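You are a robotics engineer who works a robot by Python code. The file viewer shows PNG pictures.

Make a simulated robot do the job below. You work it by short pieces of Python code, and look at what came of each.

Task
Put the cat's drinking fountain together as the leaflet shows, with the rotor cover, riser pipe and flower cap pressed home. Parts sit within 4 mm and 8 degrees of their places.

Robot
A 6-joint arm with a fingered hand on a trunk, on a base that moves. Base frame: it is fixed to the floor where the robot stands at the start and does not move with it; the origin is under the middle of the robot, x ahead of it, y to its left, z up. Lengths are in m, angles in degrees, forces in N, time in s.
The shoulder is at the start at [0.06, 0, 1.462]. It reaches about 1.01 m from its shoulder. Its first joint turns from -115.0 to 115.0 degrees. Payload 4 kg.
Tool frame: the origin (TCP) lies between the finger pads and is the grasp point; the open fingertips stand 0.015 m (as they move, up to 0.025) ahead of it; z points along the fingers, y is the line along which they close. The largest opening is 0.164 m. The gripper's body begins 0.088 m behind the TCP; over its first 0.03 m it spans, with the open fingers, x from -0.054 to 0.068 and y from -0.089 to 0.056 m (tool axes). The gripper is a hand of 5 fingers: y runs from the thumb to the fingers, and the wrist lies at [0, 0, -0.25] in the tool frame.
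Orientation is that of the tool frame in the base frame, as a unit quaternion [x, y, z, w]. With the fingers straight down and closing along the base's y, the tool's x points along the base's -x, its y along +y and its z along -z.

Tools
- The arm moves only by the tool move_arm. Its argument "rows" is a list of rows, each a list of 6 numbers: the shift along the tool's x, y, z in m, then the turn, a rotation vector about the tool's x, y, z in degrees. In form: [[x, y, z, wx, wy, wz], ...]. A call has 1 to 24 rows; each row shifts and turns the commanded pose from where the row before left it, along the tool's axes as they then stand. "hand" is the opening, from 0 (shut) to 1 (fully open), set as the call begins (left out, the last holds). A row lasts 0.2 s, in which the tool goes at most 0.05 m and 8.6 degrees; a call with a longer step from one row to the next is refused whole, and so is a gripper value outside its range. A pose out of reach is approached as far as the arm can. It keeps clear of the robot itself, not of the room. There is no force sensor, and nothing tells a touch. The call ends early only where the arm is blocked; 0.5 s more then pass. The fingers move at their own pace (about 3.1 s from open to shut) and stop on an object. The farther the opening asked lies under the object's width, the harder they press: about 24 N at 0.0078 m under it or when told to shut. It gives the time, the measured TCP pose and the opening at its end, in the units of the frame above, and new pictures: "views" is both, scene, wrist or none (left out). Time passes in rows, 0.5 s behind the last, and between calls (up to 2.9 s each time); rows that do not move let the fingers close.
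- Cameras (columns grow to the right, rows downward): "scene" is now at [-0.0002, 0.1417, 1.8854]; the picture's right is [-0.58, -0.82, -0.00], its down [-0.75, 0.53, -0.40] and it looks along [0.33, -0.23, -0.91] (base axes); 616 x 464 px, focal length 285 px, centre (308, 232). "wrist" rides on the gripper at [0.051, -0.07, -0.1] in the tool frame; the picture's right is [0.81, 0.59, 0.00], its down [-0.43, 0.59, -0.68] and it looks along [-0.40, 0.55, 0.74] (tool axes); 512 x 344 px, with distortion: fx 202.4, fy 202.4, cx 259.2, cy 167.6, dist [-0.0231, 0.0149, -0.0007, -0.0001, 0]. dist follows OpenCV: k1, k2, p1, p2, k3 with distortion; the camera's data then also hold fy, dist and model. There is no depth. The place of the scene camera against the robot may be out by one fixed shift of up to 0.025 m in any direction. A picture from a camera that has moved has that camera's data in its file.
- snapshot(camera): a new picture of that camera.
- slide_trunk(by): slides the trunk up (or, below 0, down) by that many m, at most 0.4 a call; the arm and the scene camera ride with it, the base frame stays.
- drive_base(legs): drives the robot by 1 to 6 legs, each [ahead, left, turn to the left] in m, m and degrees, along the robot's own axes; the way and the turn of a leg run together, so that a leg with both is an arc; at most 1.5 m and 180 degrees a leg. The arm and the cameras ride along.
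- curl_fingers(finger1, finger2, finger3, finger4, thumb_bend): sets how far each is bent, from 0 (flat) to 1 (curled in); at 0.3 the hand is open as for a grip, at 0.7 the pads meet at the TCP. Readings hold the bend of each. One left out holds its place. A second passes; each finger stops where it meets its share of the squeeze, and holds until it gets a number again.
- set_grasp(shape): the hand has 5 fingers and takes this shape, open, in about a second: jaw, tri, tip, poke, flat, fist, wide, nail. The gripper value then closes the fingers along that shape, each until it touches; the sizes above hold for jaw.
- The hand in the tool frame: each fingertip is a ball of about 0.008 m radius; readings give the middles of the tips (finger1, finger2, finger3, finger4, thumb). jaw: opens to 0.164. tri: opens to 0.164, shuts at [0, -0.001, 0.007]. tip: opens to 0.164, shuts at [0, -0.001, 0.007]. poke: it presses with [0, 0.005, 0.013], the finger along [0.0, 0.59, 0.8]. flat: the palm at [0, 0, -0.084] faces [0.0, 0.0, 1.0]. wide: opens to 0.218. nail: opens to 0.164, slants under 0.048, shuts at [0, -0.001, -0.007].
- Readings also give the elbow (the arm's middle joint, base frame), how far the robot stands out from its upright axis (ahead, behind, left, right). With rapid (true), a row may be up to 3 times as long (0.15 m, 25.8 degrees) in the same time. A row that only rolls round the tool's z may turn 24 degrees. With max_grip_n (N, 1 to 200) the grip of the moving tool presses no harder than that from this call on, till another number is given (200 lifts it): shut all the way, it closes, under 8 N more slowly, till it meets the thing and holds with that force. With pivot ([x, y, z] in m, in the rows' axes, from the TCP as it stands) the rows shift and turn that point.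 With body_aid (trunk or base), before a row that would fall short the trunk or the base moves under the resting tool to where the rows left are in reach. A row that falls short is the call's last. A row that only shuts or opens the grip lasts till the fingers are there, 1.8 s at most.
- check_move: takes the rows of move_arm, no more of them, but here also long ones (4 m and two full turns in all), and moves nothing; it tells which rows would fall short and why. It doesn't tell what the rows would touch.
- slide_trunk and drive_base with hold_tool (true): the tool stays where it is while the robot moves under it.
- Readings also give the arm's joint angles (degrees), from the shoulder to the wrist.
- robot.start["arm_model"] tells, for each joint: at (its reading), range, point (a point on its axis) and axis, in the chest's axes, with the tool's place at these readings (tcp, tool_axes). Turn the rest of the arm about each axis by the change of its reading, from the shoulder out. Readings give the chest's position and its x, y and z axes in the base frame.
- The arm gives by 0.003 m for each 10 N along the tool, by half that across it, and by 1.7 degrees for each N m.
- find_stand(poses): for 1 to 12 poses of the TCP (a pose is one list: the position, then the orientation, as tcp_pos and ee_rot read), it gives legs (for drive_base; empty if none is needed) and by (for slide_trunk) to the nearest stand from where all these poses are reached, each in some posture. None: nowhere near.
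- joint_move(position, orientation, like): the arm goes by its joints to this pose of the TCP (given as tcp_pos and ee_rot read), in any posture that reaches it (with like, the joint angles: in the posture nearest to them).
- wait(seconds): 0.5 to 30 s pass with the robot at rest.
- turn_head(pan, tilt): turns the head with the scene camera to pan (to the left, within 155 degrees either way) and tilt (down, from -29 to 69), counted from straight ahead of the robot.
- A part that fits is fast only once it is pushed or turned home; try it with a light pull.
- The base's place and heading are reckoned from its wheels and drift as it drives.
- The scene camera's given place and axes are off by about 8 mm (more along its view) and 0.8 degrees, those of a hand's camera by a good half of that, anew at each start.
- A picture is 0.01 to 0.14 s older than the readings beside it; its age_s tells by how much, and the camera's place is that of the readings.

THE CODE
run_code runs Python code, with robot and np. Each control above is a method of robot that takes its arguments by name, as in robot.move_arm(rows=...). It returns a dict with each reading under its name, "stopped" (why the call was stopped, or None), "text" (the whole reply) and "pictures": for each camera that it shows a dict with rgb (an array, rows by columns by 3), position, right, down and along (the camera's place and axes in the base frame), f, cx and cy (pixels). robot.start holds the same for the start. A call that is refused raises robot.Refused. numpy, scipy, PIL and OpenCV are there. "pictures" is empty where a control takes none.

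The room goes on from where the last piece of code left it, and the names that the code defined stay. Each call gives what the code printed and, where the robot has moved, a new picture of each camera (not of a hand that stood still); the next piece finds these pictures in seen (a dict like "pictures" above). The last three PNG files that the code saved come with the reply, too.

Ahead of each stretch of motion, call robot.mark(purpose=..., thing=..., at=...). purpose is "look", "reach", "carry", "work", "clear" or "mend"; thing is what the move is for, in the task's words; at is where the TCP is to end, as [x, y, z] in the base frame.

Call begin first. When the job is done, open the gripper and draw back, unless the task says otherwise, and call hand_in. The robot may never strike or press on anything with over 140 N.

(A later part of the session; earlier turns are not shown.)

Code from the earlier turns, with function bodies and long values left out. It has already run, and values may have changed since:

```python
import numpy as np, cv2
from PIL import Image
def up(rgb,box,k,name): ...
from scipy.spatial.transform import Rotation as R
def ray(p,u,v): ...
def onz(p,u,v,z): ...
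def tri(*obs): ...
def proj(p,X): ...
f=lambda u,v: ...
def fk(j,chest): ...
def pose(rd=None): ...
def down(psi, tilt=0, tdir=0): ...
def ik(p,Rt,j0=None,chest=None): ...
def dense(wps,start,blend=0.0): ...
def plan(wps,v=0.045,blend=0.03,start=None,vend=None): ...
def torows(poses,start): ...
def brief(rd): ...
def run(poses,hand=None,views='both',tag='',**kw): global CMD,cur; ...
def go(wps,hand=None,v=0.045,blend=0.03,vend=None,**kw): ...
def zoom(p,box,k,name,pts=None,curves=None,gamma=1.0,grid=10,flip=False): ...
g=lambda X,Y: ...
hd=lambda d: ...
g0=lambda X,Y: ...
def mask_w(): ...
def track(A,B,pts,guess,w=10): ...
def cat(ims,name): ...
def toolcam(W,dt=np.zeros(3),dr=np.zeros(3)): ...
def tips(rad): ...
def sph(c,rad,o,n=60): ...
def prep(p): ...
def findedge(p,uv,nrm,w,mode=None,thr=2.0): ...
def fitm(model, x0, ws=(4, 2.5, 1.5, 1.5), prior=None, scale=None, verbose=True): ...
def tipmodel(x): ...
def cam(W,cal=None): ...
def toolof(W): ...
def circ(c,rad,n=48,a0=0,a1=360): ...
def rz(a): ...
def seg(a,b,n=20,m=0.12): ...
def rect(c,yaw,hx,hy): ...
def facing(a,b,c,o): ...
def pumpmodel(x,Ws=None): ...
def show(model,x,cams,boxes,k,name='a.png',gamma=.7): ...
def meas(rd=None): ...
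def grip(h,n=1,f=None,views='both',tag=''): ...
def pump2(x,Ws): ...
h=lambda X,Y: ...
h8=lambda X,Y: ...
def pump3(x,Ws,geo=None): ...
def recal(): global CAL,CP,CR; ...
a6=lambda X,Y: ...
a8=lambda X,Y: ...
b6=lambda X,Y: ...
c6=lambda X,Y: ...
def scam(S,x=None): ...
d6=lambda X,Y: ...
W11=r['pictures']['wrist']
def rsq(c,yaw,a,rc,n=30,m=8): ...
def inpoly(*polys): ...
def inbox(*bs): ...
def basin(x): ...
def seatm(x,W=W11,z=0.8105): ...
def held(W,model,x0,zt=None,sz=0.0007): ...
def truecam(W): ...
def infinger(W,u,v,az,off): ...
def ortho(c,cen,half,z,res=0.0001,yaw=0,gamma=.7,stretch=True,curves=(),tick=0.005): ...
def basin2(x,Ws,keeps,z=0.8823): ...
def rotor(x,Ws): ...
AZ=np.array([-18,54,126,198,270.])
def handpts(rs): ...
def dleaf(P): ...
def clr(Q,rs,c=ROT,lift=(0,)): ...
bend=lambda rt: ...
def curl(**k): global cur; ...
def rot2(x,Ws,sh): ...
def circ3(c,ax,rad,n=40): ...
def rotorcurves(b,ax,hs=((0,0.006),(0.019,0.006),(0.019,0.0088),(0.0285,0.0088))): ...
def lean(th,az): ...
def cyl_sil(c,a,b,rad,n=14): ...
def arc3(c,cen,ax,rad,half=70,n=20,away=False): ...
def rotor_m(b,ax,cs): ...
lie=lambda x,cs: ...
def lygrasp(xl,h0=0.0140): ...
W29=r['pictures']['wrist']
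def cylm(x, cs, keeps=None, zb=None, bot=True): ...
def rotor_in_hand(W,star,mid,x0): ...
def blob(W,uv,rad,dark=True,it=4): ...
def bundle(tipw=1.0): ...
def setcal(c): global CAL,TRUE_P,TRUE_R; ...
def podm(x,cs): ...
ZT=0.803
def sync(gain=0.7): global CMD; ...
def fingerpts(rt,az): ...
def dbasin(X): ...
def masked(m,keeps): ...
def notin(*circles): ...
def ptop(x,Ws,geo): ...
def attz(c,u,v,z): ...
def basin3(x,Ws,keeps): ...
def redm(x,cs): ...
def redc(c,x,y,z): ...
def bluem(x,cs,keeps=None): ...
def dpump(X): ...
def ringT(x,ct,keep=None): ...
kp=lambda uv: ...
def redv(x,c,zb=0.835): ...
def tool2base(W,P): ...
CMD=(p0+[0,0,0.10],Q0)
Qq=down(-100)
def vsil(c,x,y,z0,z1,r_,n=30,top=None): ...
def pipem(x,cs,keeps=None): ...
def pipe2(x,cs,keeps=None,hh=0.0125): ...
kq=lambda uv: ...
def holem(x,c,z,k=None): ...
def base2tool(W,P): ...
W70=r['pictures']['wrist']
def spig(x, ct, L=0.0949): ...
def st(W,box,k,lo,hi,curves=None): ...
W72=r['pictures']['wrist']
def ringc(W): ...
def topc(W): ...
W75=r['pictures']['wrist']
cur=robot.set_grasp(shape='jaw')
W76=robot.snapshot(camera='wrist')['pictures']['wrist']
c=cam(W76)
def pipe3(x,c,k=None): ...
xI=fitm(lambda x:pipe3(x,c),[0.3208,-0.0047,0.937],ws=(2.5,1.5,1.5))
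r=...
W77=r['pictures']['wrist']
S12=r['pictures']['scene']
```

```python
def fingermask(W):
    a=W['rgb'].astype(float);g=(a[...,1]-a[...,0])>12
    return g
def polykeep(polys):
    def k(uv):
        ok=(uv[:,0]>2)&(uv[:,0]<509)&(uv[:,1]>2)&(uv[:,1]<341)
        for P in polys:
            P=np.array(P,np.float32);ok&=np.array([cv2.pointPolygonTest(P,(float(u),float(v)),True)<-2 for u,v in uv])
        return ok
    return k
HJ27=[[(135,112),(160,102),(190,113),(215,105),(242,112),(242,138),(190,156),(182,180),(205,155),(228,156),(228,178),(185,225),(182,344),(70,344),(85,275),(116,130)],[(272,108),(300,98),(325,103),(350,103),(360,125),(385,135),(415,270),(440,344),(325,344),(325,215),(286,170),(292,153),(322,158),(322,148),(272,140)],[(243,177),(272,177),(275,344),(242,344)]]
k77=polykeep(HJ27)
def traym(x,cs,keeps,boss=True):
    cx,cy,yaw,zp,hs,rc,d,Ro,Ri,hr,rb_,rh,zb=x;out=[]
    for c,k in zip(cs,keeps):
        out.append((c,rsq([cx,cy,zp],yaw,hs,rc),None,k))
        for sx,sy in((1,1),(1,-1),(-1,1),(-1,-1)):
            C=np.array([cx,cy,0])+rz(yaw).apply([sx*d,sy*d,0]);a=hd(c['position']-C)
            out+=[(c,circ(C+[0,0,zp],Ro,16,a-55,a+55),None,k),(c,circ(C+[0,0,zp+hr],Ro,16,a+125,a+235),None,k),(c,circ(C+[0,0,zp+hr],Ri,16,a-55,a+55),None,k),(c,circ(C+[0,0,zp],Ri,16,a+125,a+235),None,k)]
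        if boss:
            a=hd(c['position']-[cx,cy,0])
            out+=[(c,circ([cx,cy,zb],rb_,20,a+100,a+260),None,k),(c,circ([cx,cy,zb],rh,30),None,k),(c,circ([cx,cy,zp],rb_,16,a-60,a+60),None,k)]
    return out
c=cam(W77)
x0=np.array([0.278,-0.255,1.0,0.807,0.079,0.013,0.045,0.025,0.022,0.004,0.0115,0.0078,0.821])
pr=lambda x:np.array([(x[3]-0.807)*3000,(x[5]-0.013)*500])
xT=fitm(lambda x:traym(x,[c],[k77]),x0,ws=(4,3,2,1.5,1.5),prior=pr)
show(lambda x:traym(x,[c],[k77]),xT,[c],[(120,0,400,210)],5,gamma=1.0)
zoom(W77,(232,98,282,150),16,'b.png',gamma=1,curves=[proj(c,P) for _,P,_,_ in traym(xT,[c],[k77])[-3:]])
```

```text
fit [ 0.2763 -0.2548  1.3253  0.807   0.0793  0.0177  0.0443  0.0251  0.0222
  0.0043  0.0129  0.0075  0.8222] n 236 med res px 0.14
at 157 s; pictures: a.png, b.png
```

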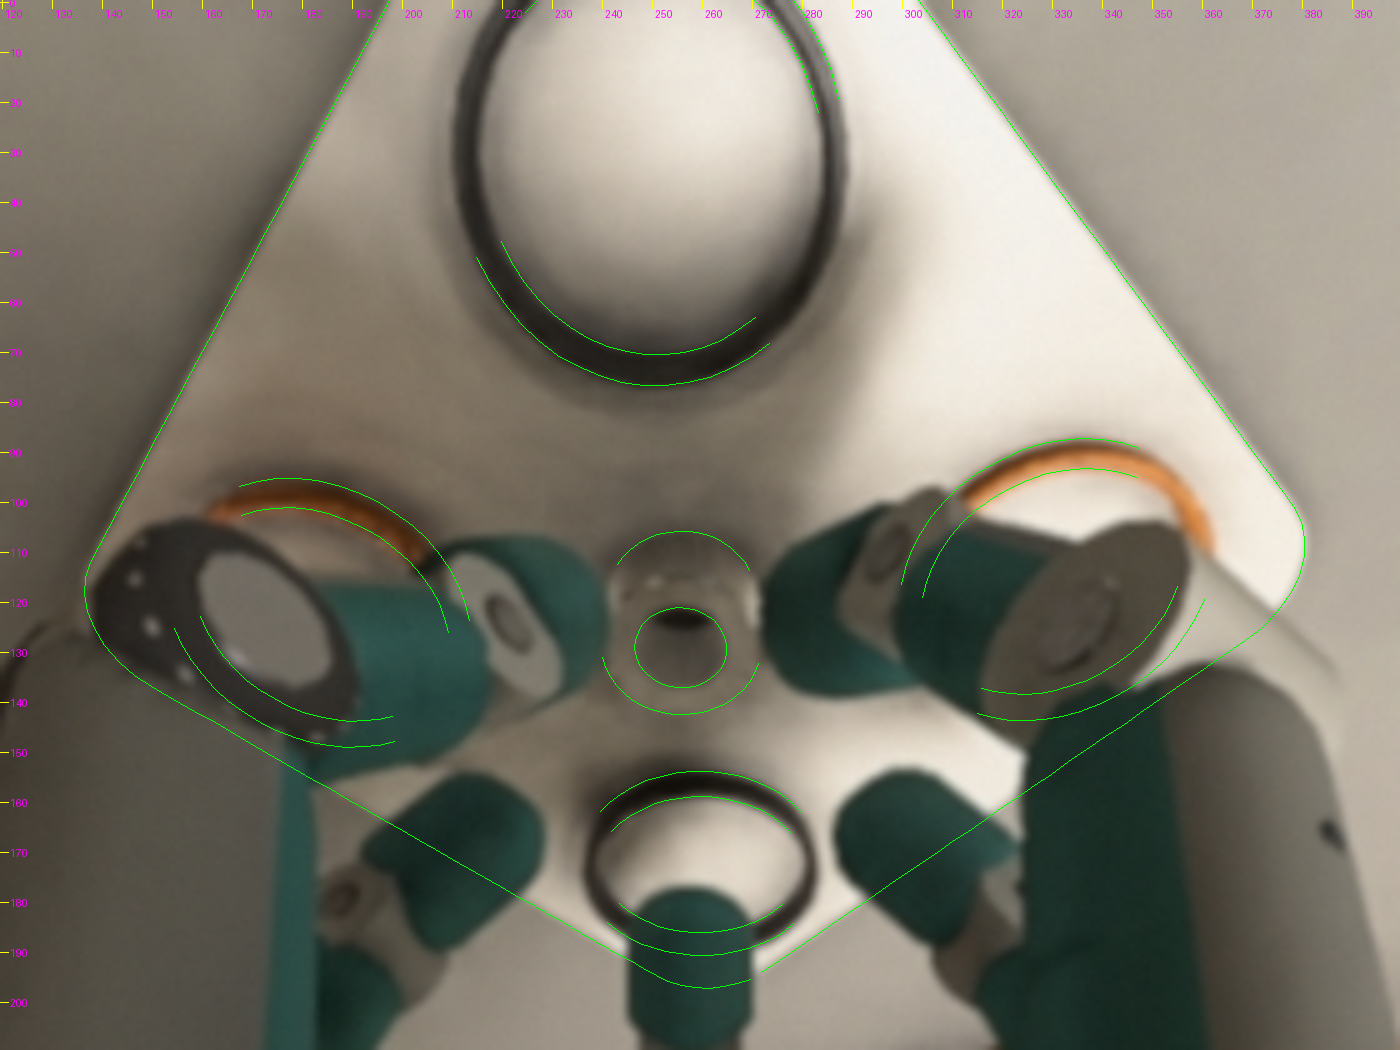

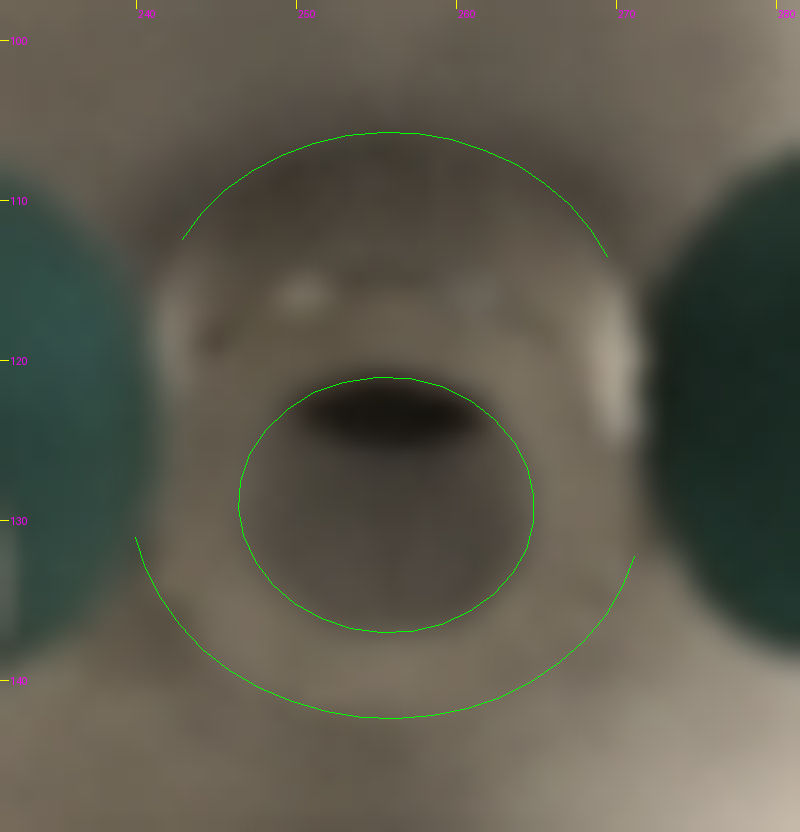

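```python
print(toolof(W77)[0],pose()[0],CMD[0])
off=0.5*(toolof(W77)[0]+pose()[0])-CMD[0]
tg=np.array([xT[0],xT[1],0.824]);tgc=tg-np.array([toolof(W77)[0][0]-CMD[0][0],toolof(W77)[0][1]-CMD[0][1],off[2]])
r=go([(tgc+[0,0,0.015],Qq),(tgc,Qq)],hand=0.22,v=0.02,blend=0.01,vend=0.006,views='wrist',tag='tray down')
W78=r['pictures']['wrist'];c=cam(W78)
HJ22=[[(138,115),(160,104),(195,115),(220,108),(249,118),(249,142),(190,160),(182,180),(210,152),(234,153),(234,178),(185,225),(182,344),(70,344),(85,275),(116,130)],[(266,112),(295,100),(325,105),(350,105),(360,125),(385,135),(415,270),(440,344),(325,344),(325,215),(280,170),(286,150),(322,155),(322,148),(266,145)],[(243,172),(272,172),(275,344),(242,344)]]
k78=polykeep(HJ22)
TG=xT[3:].copy()
x=fitm(lambda x:traym(np.r_[x,TG],[c],[k78],False),xT[:3],ws=(3,2,1.5));xT78=x
o=base2tool(W78,[x[0],x[1],TG[-1]]);print(o*1000)
show(lambda x:traym(np.r_[x,TG],[c],[k78]),x,[c],[(100,0,420,230)],4,gamma=1.0)
if np.hypot(o[0],o[1])<0.002:
    r=grip(0.09,2,16,views='wrist',tag='grip tray');W79=r['pictures']['wrist']
```

```text
[ 0.2785 -0.2546  0.8622] [ 0.2793 -0.2545  0.863 ] [ 0.278 -0.255  0.862]
t 158.5 tcp [ 0.2769 -0.2556  0.8231] err mm [ 1.1 -0.4 -0.3] rot err [ 0.   0.2 -0.2] w 0.0358 j [37.3, 71.3, 0.0, 124.9, 0.2, -16.1, -27.3] chest z 1.3965 stopped None
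fit [ 0.2754 -0.2556  1.401 ] n 140 med res px 0.22
[-0.005  -0.8351  1.5174]
t 159.8 tcp [ 0.2769 -0.2555  0.823 ] err mm [ 1.1 -0.3 -0.4] rot err [ 0.   0.2 -0.2] w 0.0221 j [37.3, 71.3, 0.0, 125.0, 0.3, -16.2, -27.3] chest z 1.3965 stopped None
bend [0.66, 0.65, 0.66, 0.65, 0.64] tips r [17.6 18.2 18.  18.2 17.3] z [6.4 6.7 6.2 6.5 6.3]
at 160 s; pictures: scene, wrist, a.png
```

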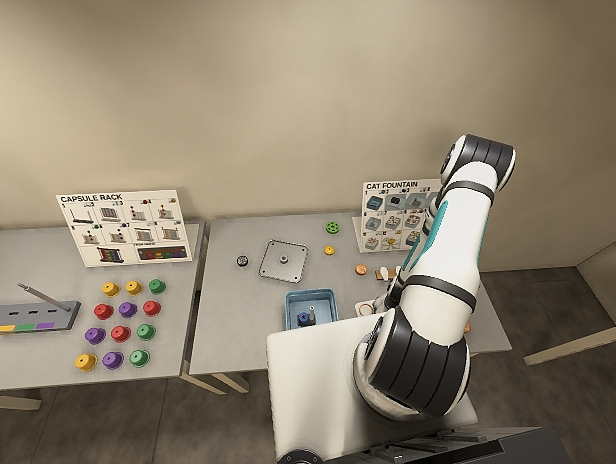

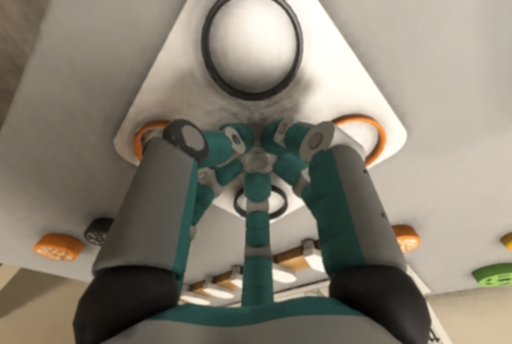

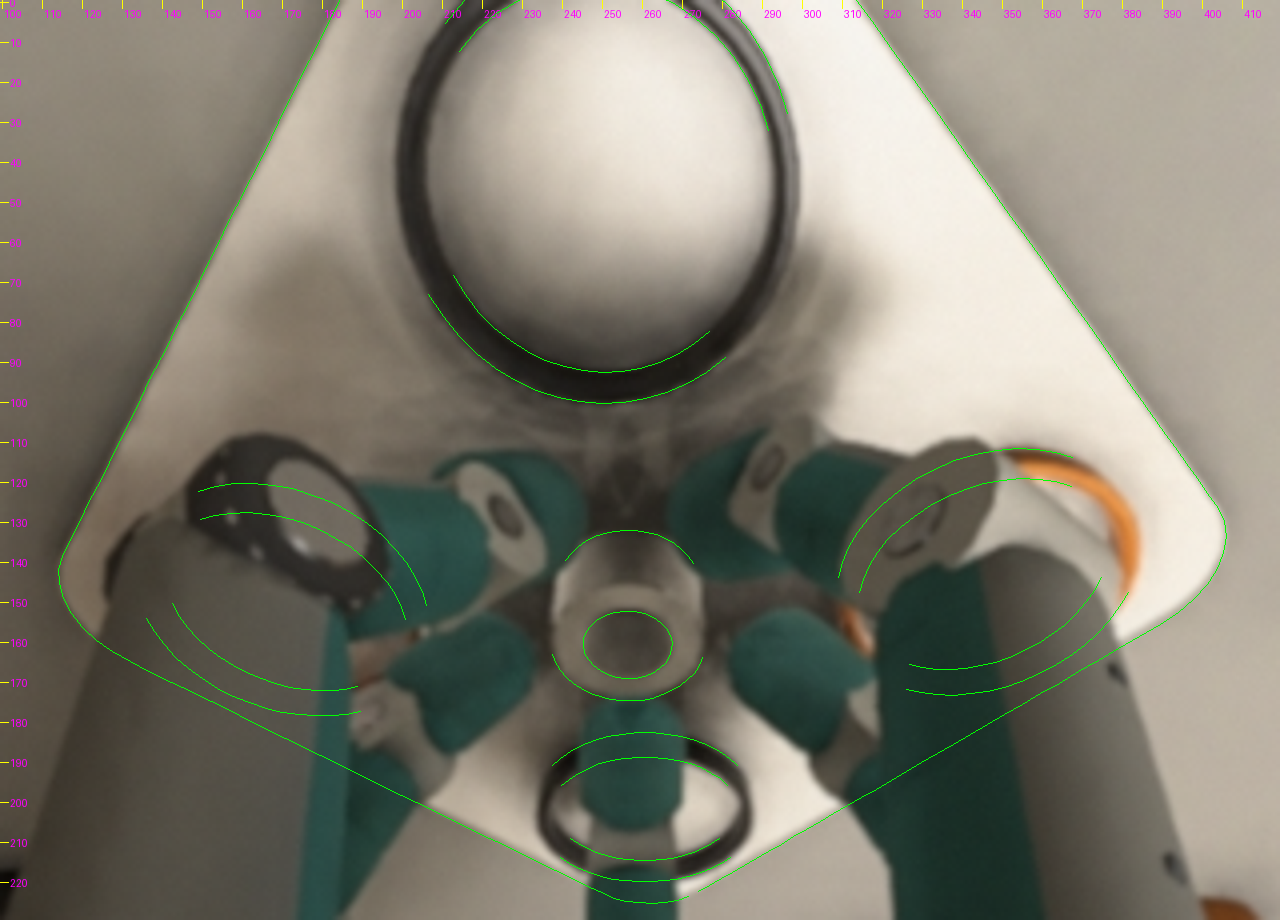

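```python
HOPEN=[[(102,25),(125,5),(160,25),(166,70),(152,100),(152,130),(175,265),(180,344),(60,344),(60,110),(80,75)],[(352,20),(385,0),(420,10),(425,60),(455,125),(440,150),(435,344),(325,344),(335,255),(358,130),(355,60)],[(246,215),(272,215),(275,344),(242,344)]]
HTRI=[[(165,135),(200,125),(258,128),(258,344),(70,344),(100,260),(120,190)],[(358,0),(430,0),(462,120),(440,150),(435,344),(258,344),(268,146),(310,165),(345,200),(360,110)]]
ko=polykeep(HOPEN);kt=polykeep(HTRI)
for W,k_ in((W76,ko),(W70,kt),(W72,kt),(W75,kt)):
    x=fitm(lambda x:basin3([x[0],x[1],x[2],x[3],0.086,0.017],[W],[k_]),[0.3216,-0.005,-5.1,0.884] if 0 else [0.3216,-0.005,-5.1,0.884],ws=(3,2,1.5)) if 0 else None
def rimm(x,Ws,ks,hs=0.086,rc=0.017,z=0.884): return [(cam(W),rsq([x[0],x[1],z],x[2],hs,rc),None,k) for W,k in zip(Ws,ks)]
res_=[]
for W,k_ in((W76,ko),(W70,kt),(W72,kt),(W75,kt)):
    res_.append(fitm(lambda x:rimm(x,[W],[k_],hs=x[3]),[0.3216,-0.005,-5.1,0.086],ws=(3,2,1.5)))
cat([zoom(W,(110,0,390,230),3,None,gamma=.8,curves=[proj(cam(W),rsq([x[0],x[1],0.884],x[2],x[3],0.017))]) for W,x in((W76,res_[0]),(W70,res_[1]))],'a.png')
ortho(cam(W70),(0.3216,-0.005),0.10,0.884,res=0.00025,yaw=-5.1,tick=0.01).save('b.png')
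```

```text
fit [ 0.3212 -0.0056 -5.616   0.0849] n 66 med res px 0.09
fit [ 0.3206 -0.0063 -5.2245  0.0861] n 54 med res px 0.2
fit [ 0.3202 -0.0058 -5.2332  0.0852] n 45 med res px 0.16
fit [ 0.3199 -0.006  -5.0846  0.0861] n 47 med res px 0.15
at 160 s; pictures: a.png, b.png
```

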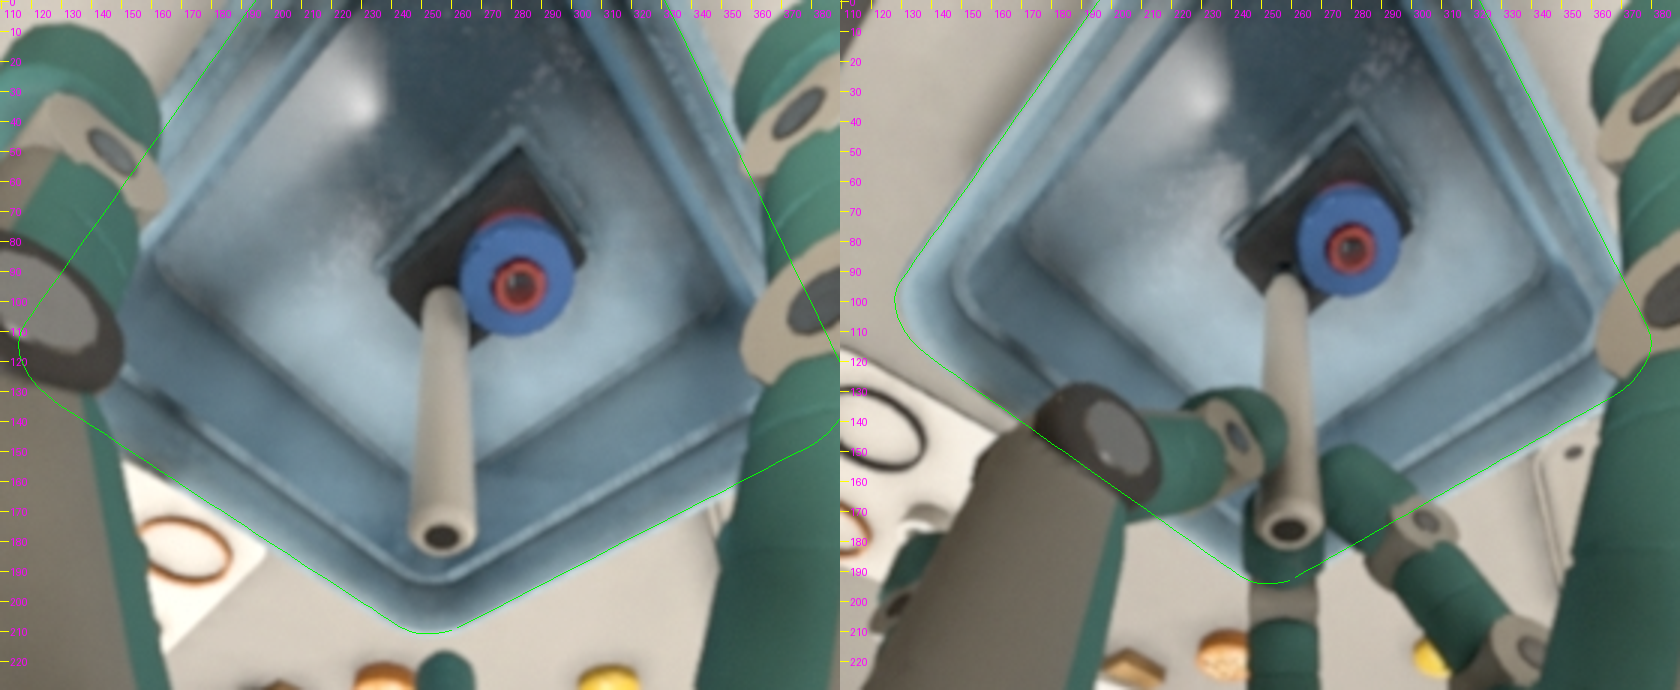

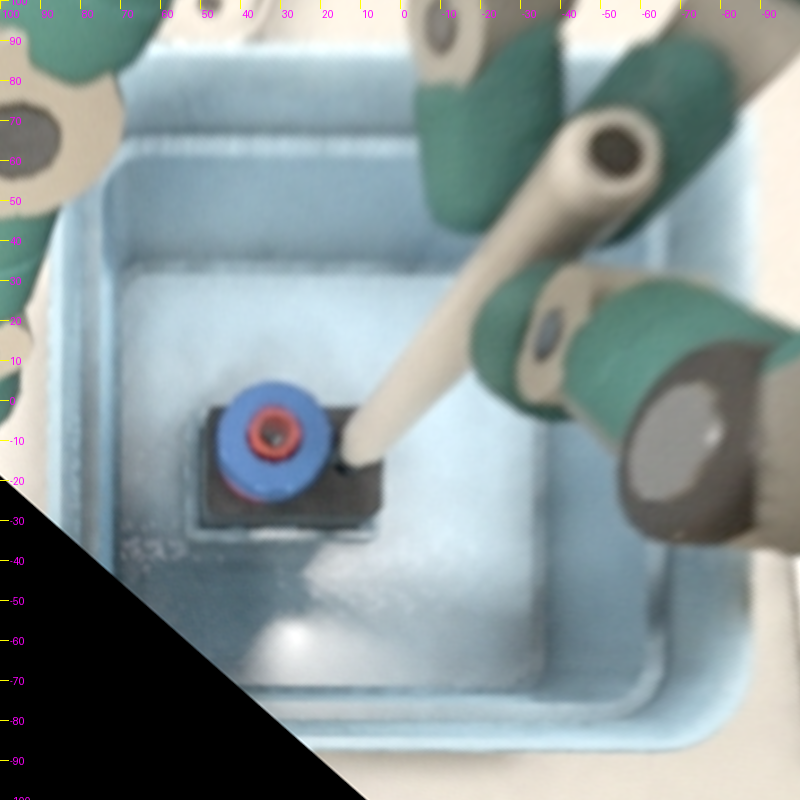

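```python
HJ09=[[(160,125),(185,116),(210,128),(235,120),(258,130),(258,160),(240,175),(185,230),(182,344),(70,344),(90,275),(140,140)],[(258,125),(285,113),(300,118),(335,118),(340,140),(365,142),(410,270),(440,344),(325,344),(318,220),(270,175),(258,150)],[(240,165),(275,165),(275,344),(242,344)]]
k79=polykeep(HJ09);c=cam(W79)
x79=fitm(lambda x:traym(np.r_[x,TG],[c],[k79],False),xT78,ws=(3,2,1.5))
oT=base2tool(W79,[x79[0],x79[1],0.803]);p,Q=toolof(W79);psi79=hd(Q.apply([0,1,0]))-90;print(oT*1000,psi79)
psiT=-100+(-5.25-x79[2]);Qt=down(psiT);print(psiT)
e=np.array([0.0008,-0.0002,0.0008])
ph=np.array([0.3207,-0.0052,0.935+0.012])-Qt.apply(oT)-e
robot.mark(purpose='carry',thing='filter tray',at=[0.3207,-0.0052,0.88])
r=go([(CMD[0]+[0,0,0.07],Qq),(np.array([0.305,-0.15,0.975]),down(-103)),(np.array([ph[0],ph[1]-0.01,0.98]),Qt),(ph,Qt)],v=0.035,blend=0.04,vend=0.007,views='both',tag='tray over pipe')
W80=r['pictures']['wrist'];print(r['fingertips'],toolof(W80)[0])
Image.fromarray(W80['rgb']).resize((1024,688),Image.BICUBIC).save('a.png')
```

```text
fit [ 0.2755 -0.2549  0.5716] n 163 med res px 0.18
[ 0.5464 -0.6742 20.7733] -100.17931738349596
-105.82163066147375
t 163.5 tcp [ 0.3206 -0.005   0.9676] err mm [0.2 0.7 0.6] rot err [0.  0.  0.1] w 0.0224 j [-18.0, 43.8, 0.0, 141.8, -0.8, -5.7, 34.5] chest z 1.3959 stopped None
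[[0.0163, -0.0047, 0.0048], [0.0113, 0.0144, 0.0059], [-0.0116, 0.0137, 0.0062], [-0.016, -0.006, 0.0065], [0.0005, -0.017, 0.0052]] [ 0.3214 -0.0053  0.9668]
at 164 s; pictures: scene, wrist, a.png
```

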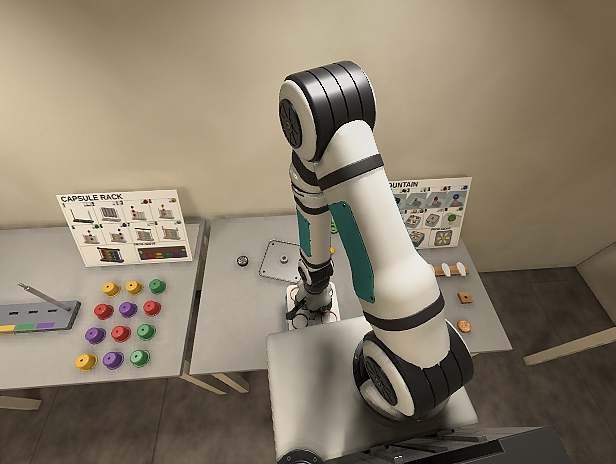

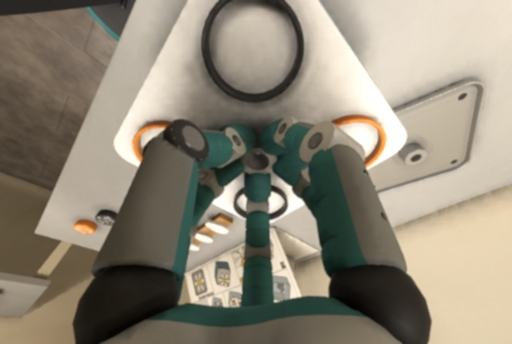

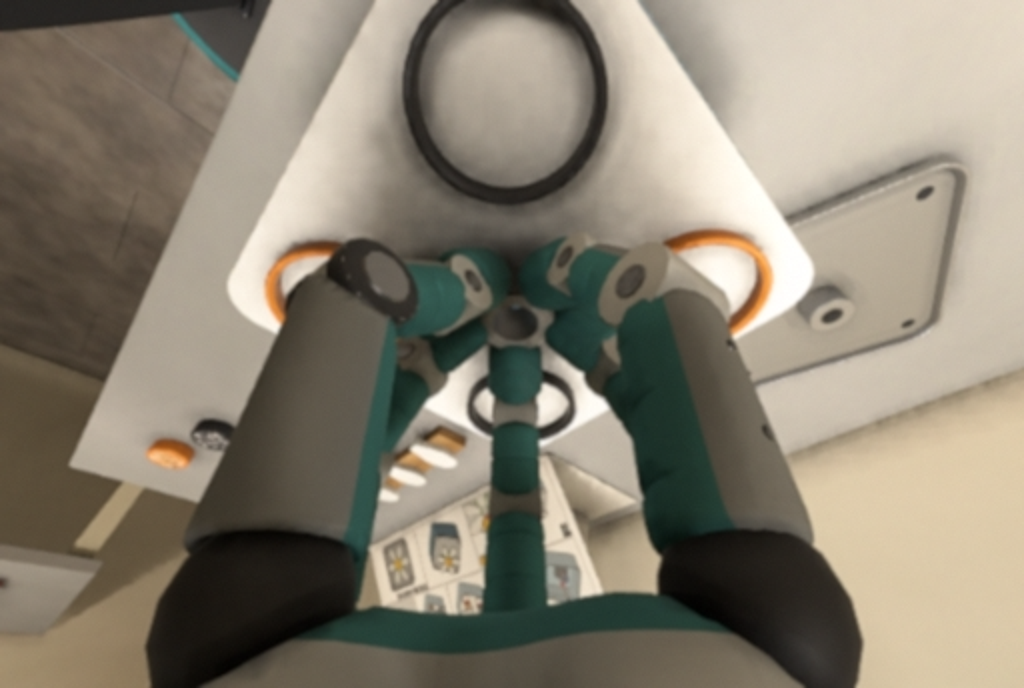

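```python
def tray6(x,c,k):
    m=traym(np.r_[0,0,0,TG],[c],[k],False);out=[]
    Rr=R.from_rotvec([np.radians(x[4]),np.radians(x[5]),0])*rz(x[3])
    cl=dict(c);cl['position']=Rr.inv().apply(c['position']-np.array(x[:3]))+[0,0,TG[0]]
    for (_,P,mo,kk_) in traym(np.r_[0,0,0,TG],[cl],[k],False): out.append((c,Rr.apply(P-[0,0,TG[0]])+x[:3],mo,kk_))
    return out
y79=fitm(lambda x:tray6(x,cam(W79),k79),[x79[0],x79[1],0.807,x79[2],0,0],ws=(2,1.5))
y80=fitm(lambda x:tray6(x,cam(W80),k79),[0.3213,-0.005,0.950,-5.1,0,0],ws=(3,2,1.5))
print(base2tool(W79,y79[:3])*1000,base2tool(W80,y80[:3])*1000)
if abs(y80[4]-y79[4])<1.2 and abs(y80[5]-y79[5])<1.2:
    r=run([(CMD[0]+[0,0,-z],CMD[1]) for z in (0.005,0.010,0.014,0.018,0.023,0.030,0.040)],views='wrist',tag='tray on pipe')
    W81=r['pictures']['wrist'];print(r['fingertips'])
    Image.fromarray(W81['rgb']).resize((1024,688),Image.BICUBIC).save('a.png')
```

```text
fit [ 0.2756 -0.2549  0.8071  0.5704  0.44    0.4863] n 160 med res px 0.13
fit [ 0.3213 -0.0048  0.9506 -5.0131  0.7053  0.4442] n 161 med res px 0.18
[ 0.5652 -0.6448 16.6858] [ 0.4751 -0.3198 16.1639]
t 165.3 tcp [ 0.3207 -0.0056  0.9274] err mm [0.3 0.1 0.4] rot err [-0.1  0.1  0.1] w 0.0224 j [-17.9, 52.2, 0.0, 137.7, -0.5, -9.9, 34.0] chest z 1.3959 stopped None
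[[0.0163, -0.0047, 0.0048], [0.0095, 0.0151, 0.0057], [-0.0116, 0.0137, 0.0062], [-0.016, -0.006, 0.0065], [0.0005, -0.017, 0.0052]]
at 165 s; pictures: scene, wrist, a.png
```

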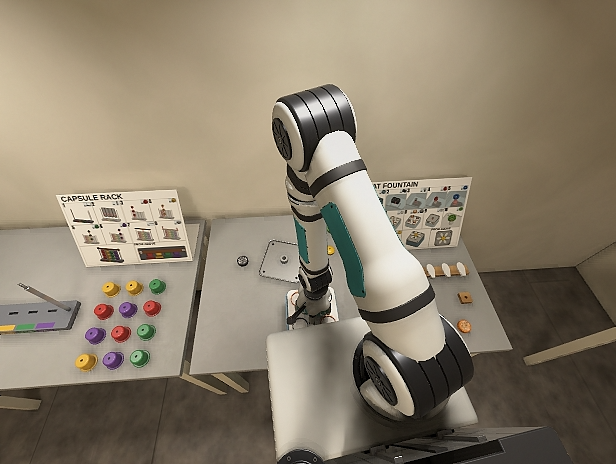

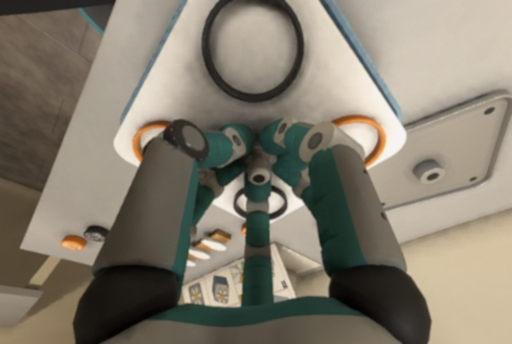

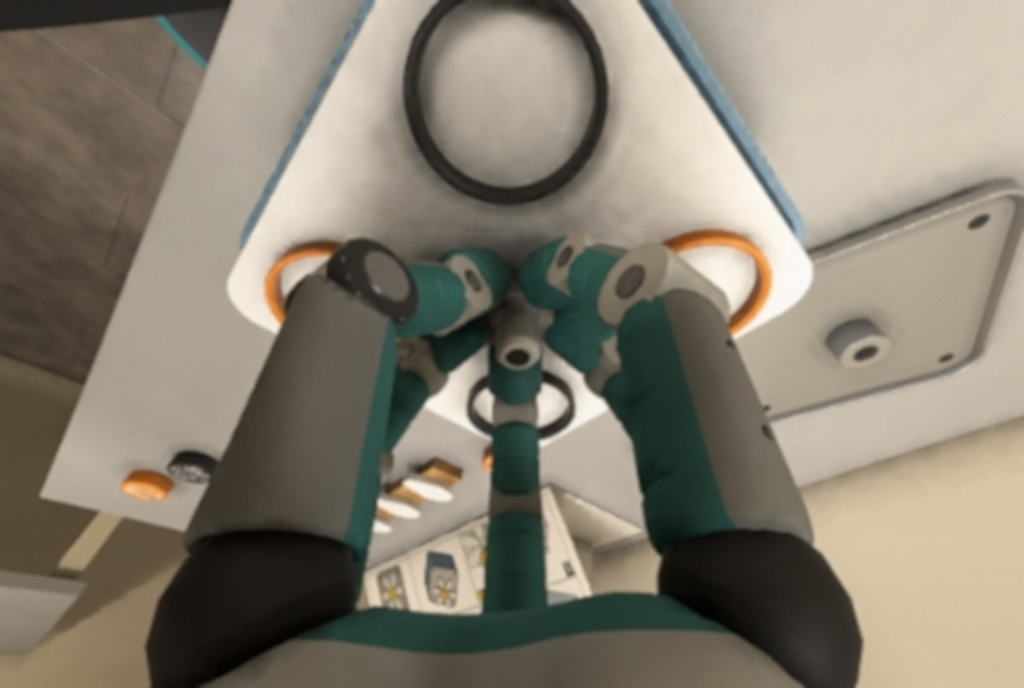

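```python
c=cam(W81)
y81=fitm(lambda x:tray6(x,c,k79),[0.3213,-0.005,0.9105,-5.1,0.5,0.4],ws=(2,1.2,1.2))
kb=lambda uv:(uv[:,1]<108)&(uv[:,1]>3)
xb_=fitm(lambda x:rimm(x,[W81],[kb]),[0.3205,-0.0058,-5.2],ws=(2,1.5,1.2))
cat([zoom(W81,(105,0,205,140),6,None,gamma=1,curves=[proj(c,rsq([xb_[0],xb_[1],0.884],xb_[2],0.086,0.017))]),zoom(W81,(310,0,415,140),6,None,gamma=1,curves=[proj(c,rsq([xb_[0],xb_[1],0.884],xb_[2],0.086,0.017))])],'a.png')
```

```text
fit [ 0.3202 -0.0053  0.9105 -5.1146  0.7327  0.5358] n 161 med res px 0.16
fit [ 0.3033 -0.0049 -5.4129] n 20 med res px 0.05
at 165 s; pictures: a.png
```

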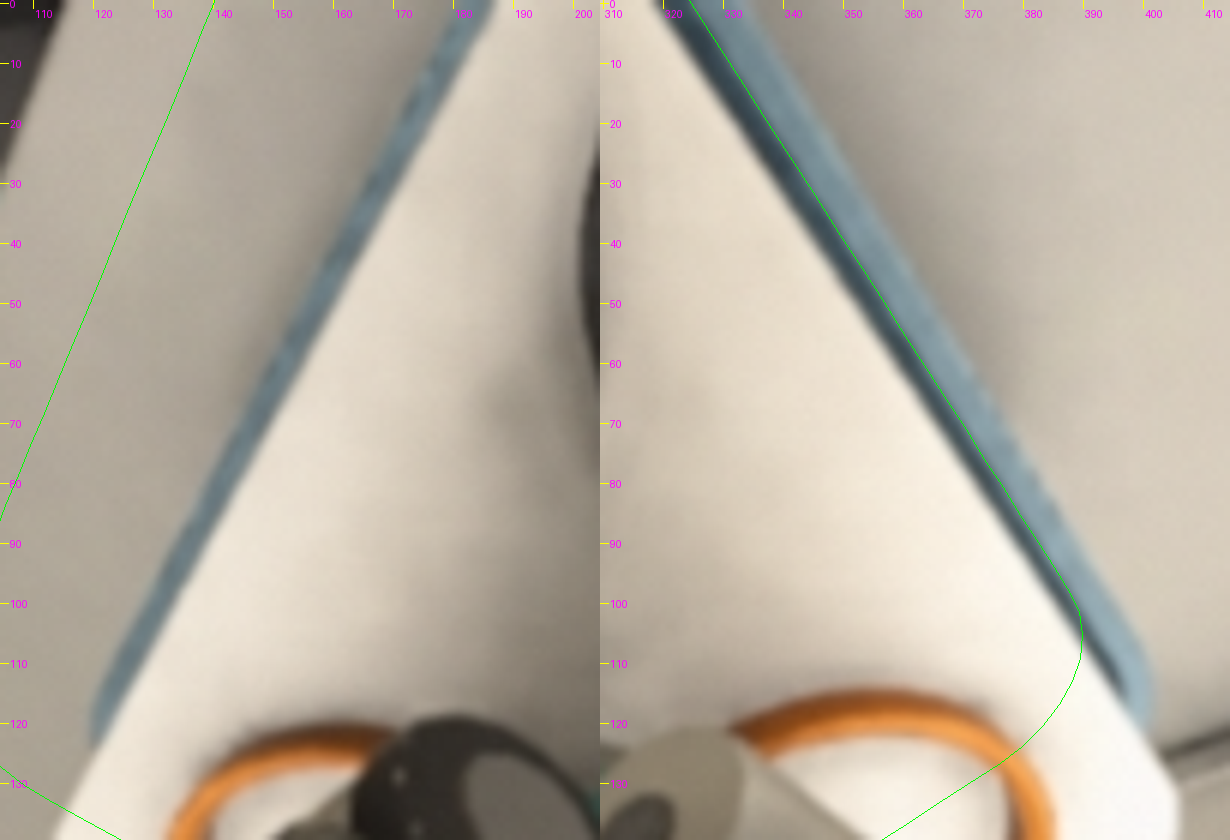

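```python
Lp=[onz(c,u,v,0.884) for u,v in((179.5,2),(150.5,58),(122.5,110))];Rp=[onz(c,u,v,0.884) for u,v in((335.5,2),(368,53),(397,99))]
for P in(Lp,Rp):
    L=rz(5.1).apply(np.array(P)-[y81[0],y81[1],0]);print(np.round(L*1000,1))
ortho(c,(y81[0],y81[1]),0.10,0.884,res=0.00025,yaw=-5.1,tick=0.01,curves=[rsq([y81[0],y81[1],0.884],y81[3],0.0793,0.0177)]).save('a.png')
```

```text
[[-86.5  29.6 884. ]
 [-86.6  -8.9 884. ]
 [-87.4 -59.3 884. ]]
[[-23.6  88.5 884. ]
 [ 13.5  88.8 884. ]
 [ 58.1  88.9 884. ]]
at 165 s; pictures: a.png
```

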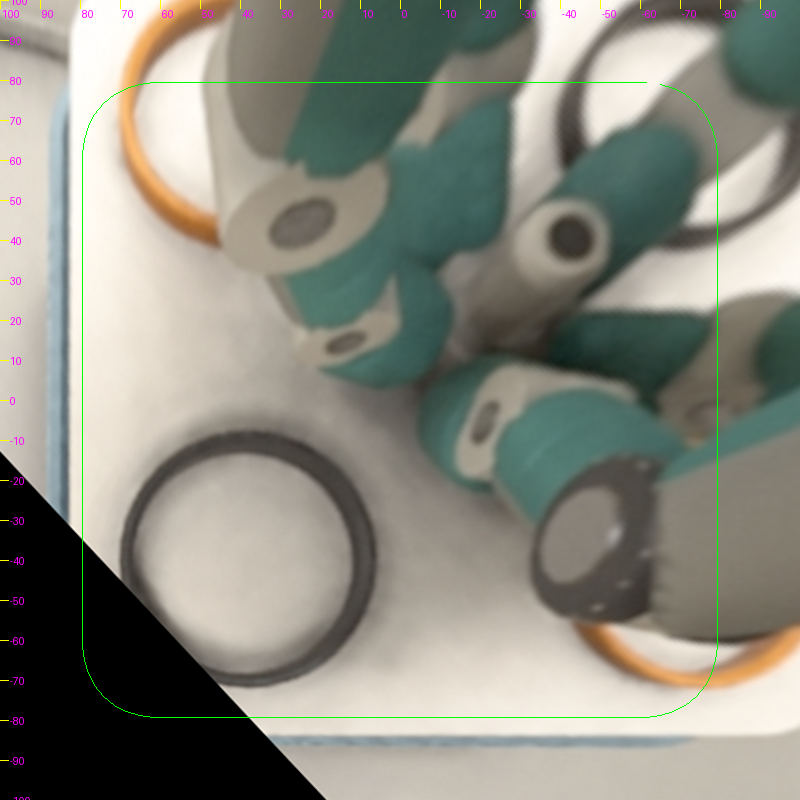

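```python
r=go([(np.array([CMD[0][0]+0.0002,CMD[0][1]+0.0004,0.880]),Qt)],v=0.012,vend=0.003,views='wrist',tag='tray down on ledge')
W82=r['pictures']['wrist'];print(r['fingertips'],toolof(W82)[0]);c=cam(W82)
y82=fitm(lambda x:tray6(x,c,k79),[0.3207,-0.005,0.865,-5.1,0.5,0.4],ws=(3,2,1.2,1.2));print(base2tool(W82,y82[:3])*1000)
Image.fromarray(W82['rgb']).resize((1024,688),Image.BICUBIC).save('a.png')
```

```text
t 166.9 tcp [ 0.3211 -0.0072  0.8848] err mm [ 0.5 -1.9  4.8] rot err [-0.  -0.2  0.1] w 0.0226 j [-17.9, 60.5, 0.0, 132.6, -0.3, -13.4, 33.9] chest z 1.3961 stopped None
[[0.016, -0.0053, 0.0065], [0.0114, 0.015, 0.0061], [-0.0099, 0.0147, 0.0048], [-0.016, -0.0045, 0.006], [-0.0004, -0.0164, 0.0051]] [ 0.3203 -0.0058  0.8837]
fit [ 0.3205 -0.0051  0.8682 -5.5435  0.1503  0.2319] n 163 med res px 0.15
[ 0.6631 -0.0258 15.4365]
at 167 s; pictures: scene, wrist, a.png
```

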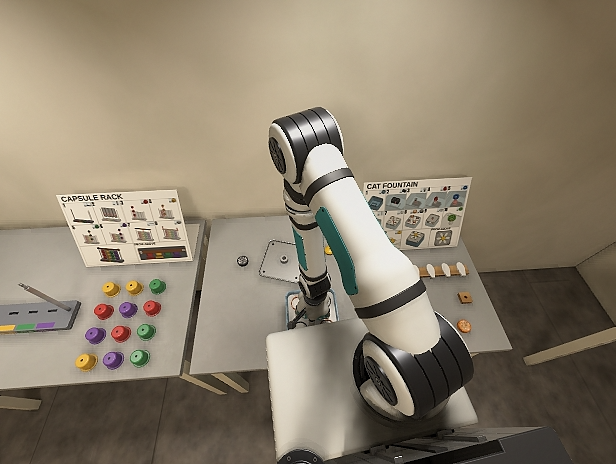

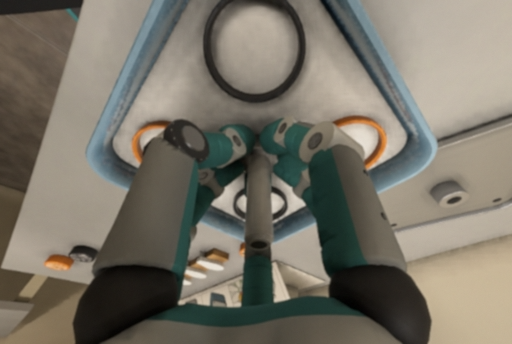

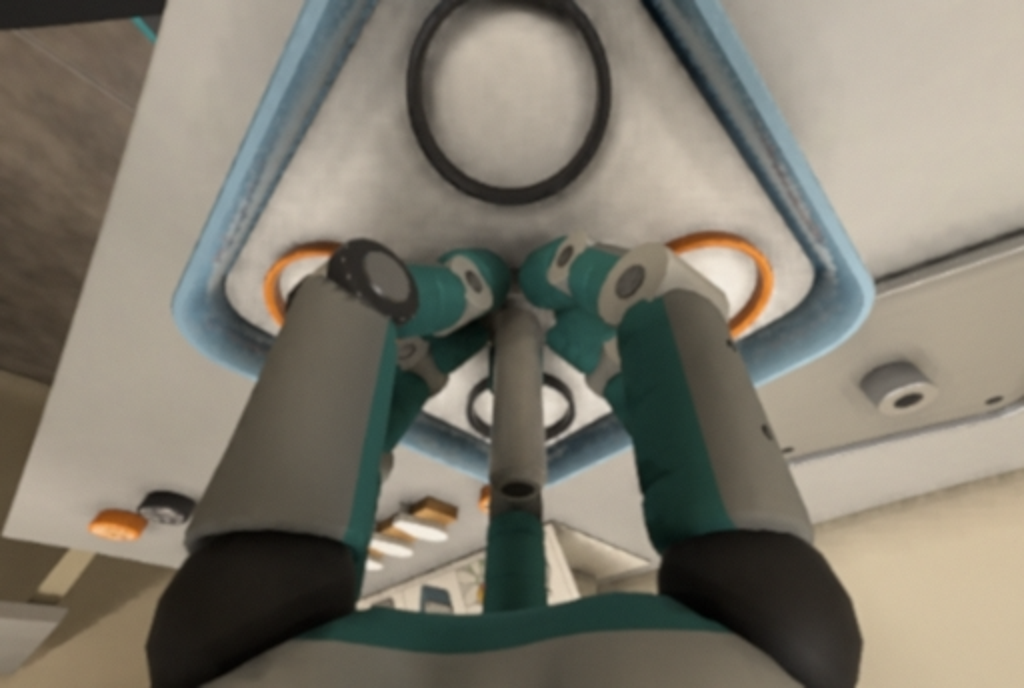

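```python
def podv(x,c,k=None,zb=None,h=0.0125,r_=0.0211):
    zb=ZT if zb is None else zb
    a=hd(c['position']-[x[0],x[1],0])
    return [(c,circ([x[0],x[1],zb],r_,24,a-70,a+70),None,k),(c,circ([x[0],x[1],zb+h],r_,24,a+110,a+250),None,k)]
ims=[]
for nm,W,uv in(('B',W79,(59,246)),('B',W77,(77,219)),('B',W70,(55,222)),('C',W70,(81,213)),('C',W72,(72,226)),('A',W76,(238,229))):
    c=cam(W);g0_=onz(c,uv[0],uv[1],ZT+0.006)
    x=fitm(lambda x:podv(x,c),g0_[:2],ws=(3,2,1.5),verbose=False);print(nm,x)
    ims.append(zoom(W,(uv[0]-30,uv[1]-22,uv[0]+30,uv[1]+22),4,None,curves=[proj(c,P) for _,P,_,_ in podv(x,c)]))
cat(ims,'a.png')
sc=scam(S12);print(onz(sc,242,261,0.812),onz(sc,361,269,0.812),onz(sc,329,250,0.815),onz(sc,333,227,0.813),onz(sc,283.5,258.5,0.825))
zoom(S12,(225,210,375,300),8,'b.png')
```

```text
B [ 0.202  -0.5332]
B [ 0.2011 -0.5329]
B [ 0.2016 -0.5354]
C [ 0.2355 -0.4587]
C [ 0.2356 -0.4568]
A [ 0.4826 -0.2394]
[0.601 0.226 0.812] [ 0.4818 -0.2337  0.812 ] [ 0.5873 -0.1279  0.815 ] [ 0.6979 -0.1712  0.813 ] [0.5756 0.0613 0.825 ]
at 167 s; pictures: a.png, b.png
```

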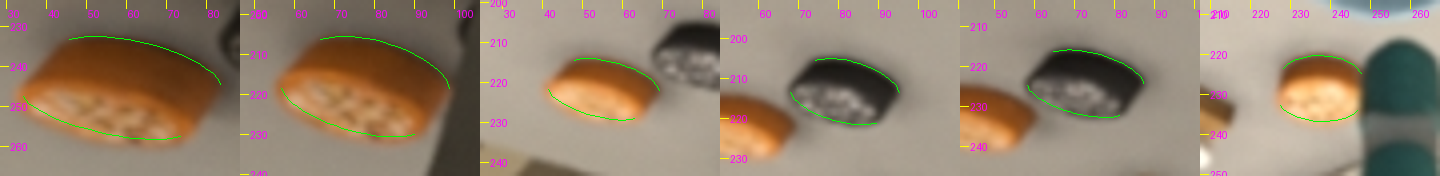

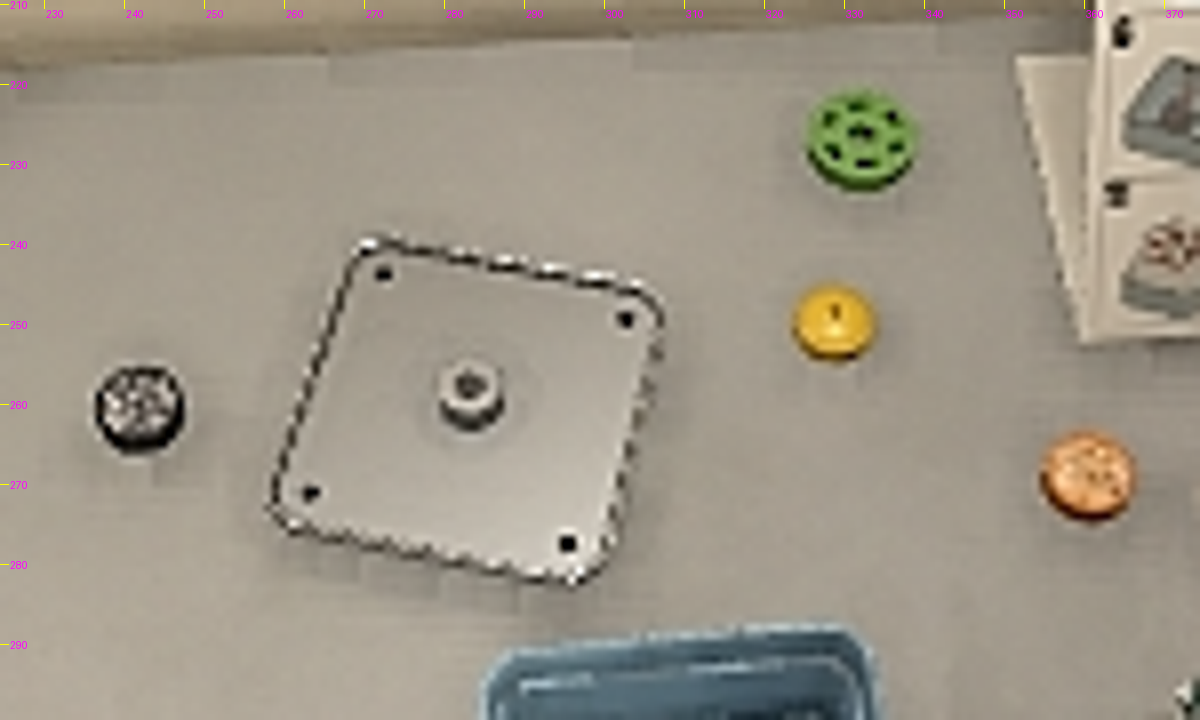

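```python
print(AZ)
for r_ in(0.027,0.030,0.032): print(np.round(fingerpts(r_,0)[0][::max(1,len(fingerpts(r_,0)[0])//12)]*1000,1).tolist())
# rim fit from W82 (outer edge on the far sides and corners)
c=cam(W82)
pts=[(87,153),(92,175),(115,186),(235,236),(283,238),(395,183),(428,168),(437,147),(400,62),(368,8),(105,105),(150,5)]
print(np.round(rz(5.3).apply(np.array([onz(c,u,v,0.884) for u,v in pts])-[y82[0],y82[1],0])*1000,1))
ortho(c,(y82[0],y82[1]),0.10,0.884,res=0.0002,yaw=-5.3,tick=0.01).save('a.png')
def wallclr(p,Q,rs,inner=0.084,rc=0.014,zr=0.884):
    P,Rr=handpts(rs);B=rz(5.3).apply(p+Q.apply(P)-[y82[0],y82[1],0])
    q=np.abs(B[:,:2])-(inner-rc);sd=np.linalg.norm(np.maximum(q,0),axis=1)+np.minimum(q.max(1),0)-rc
    dx=np.maximum(np.maximum(-sd,sd-0.004),0);dz=np.maximum(B[:,2]-zr,0)
    return round(float((np.hypot(dx,dz)-Rr).min()*1000),1)
RING={k:np.array([y82[0],y82[1],0])+rz(y82[3]).apply([sx*0.0443,sy*0.0443,0]) for k,(sx,sy) in dict(FL=(1,1),FR=(1,-1),NR=(-1,-1),NL=(-1,1)).items()};print(RING)
for z in(0.886,0.888,0.890):
    print(z,[wallclr(RING['NR']+[0,0,z],down(-122.3),r_) for r_ in(0.027,0.030,0.032,0.036)])
```

```text
[-18.  54. 126. 198. 270.]
[[41.0, 0.0, -97.0], [45.4, 0.0, -83.5], [49.7, 0.0, -69.9], [54.1, 0.0, -56.4], [58.5, 0.0, -42.9], [56.7, 0.0, -38.9], [53.0, 0.0, -30.9], [49.4, 0.0, -23.0], [45.7, 0.0, -15.0], [43.9, 0.0, -11.0], [39.7, 0.0, -6.8], [35.5, 0.0, -2.5], [31.2, 0.0, 1.8], [27.0, 0.0, 6.0]]
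[[41.0, 0.0, -97.0], [45.7, 0.0, -83.6], [50.5, 0.0, -70.1], [55.2, 0.0, -56.7], [59.9, 0.0, -43.3], [58.3, 0.0, -39.2], [55.0, 0.0, -31.2], [51.8, 0.0, -23.1], [48.5, 0.0, -15.0], [46.8, 0.0, -11.0], [42.6, 0.0, -6.8], [38.4, 0.0, -2.5], [34.2, 0.0, 1.8], [30.0, 0.0, 6.0]]
[[41.0, 0.0, -97.0], [46.0, 0.0, -83.6], [51.0, 0.0, -70.3], [55.9, 0.0, -56.9], [60.9, 0.0, -43.5], [59.4, 0.0, -39.5], [56.4, 0.0, -31.3], [53.3, 0.0, -23.2], [50.3, 0.0, -15.1], [48.8, 0.0, -11.0], [44.6, 0.0, -6.8], [40.4, 0.0, -2.5], [36.2, 0.0, 1.8], [32.0, 0.0, 6.0]]
[[-85.7 -68.6 884. ]
 [-78.  -88.6 884. ]
 [-62.2 -89.7 884. ]
 [ 49.2 -86.2 884. ]
 [ 87.  -56.4 884. ]
 [ 87.   54.7 884. ]
 [ 88.3  76.6 884. ]
 [ 72.6  86.5 884. ]
 [  5.3  90.2 884. ]
 [-24.   89.3 884. ]
 [-87.2 -25.4 884. ]
 [-87.   31.4 884. ]]
{'FL': array([0.3689, 0.0347, 0.    ]), 'FR': array([ 0.3603, -0.0535,  0.    ]), 'NR': array([ 0.2721, -0.045 ,  0.    ]), 'NL': array([0.2807, 0.0432, 0.    ])}
0.886 [0.3, -1.6, -2.8, -5.3]
0.888 [1.7, -0.1, -1.4, -3.9]
0.89 [3.1, 1.2, -0.0, -2.6]
at 167 s; pictures: a.png
```

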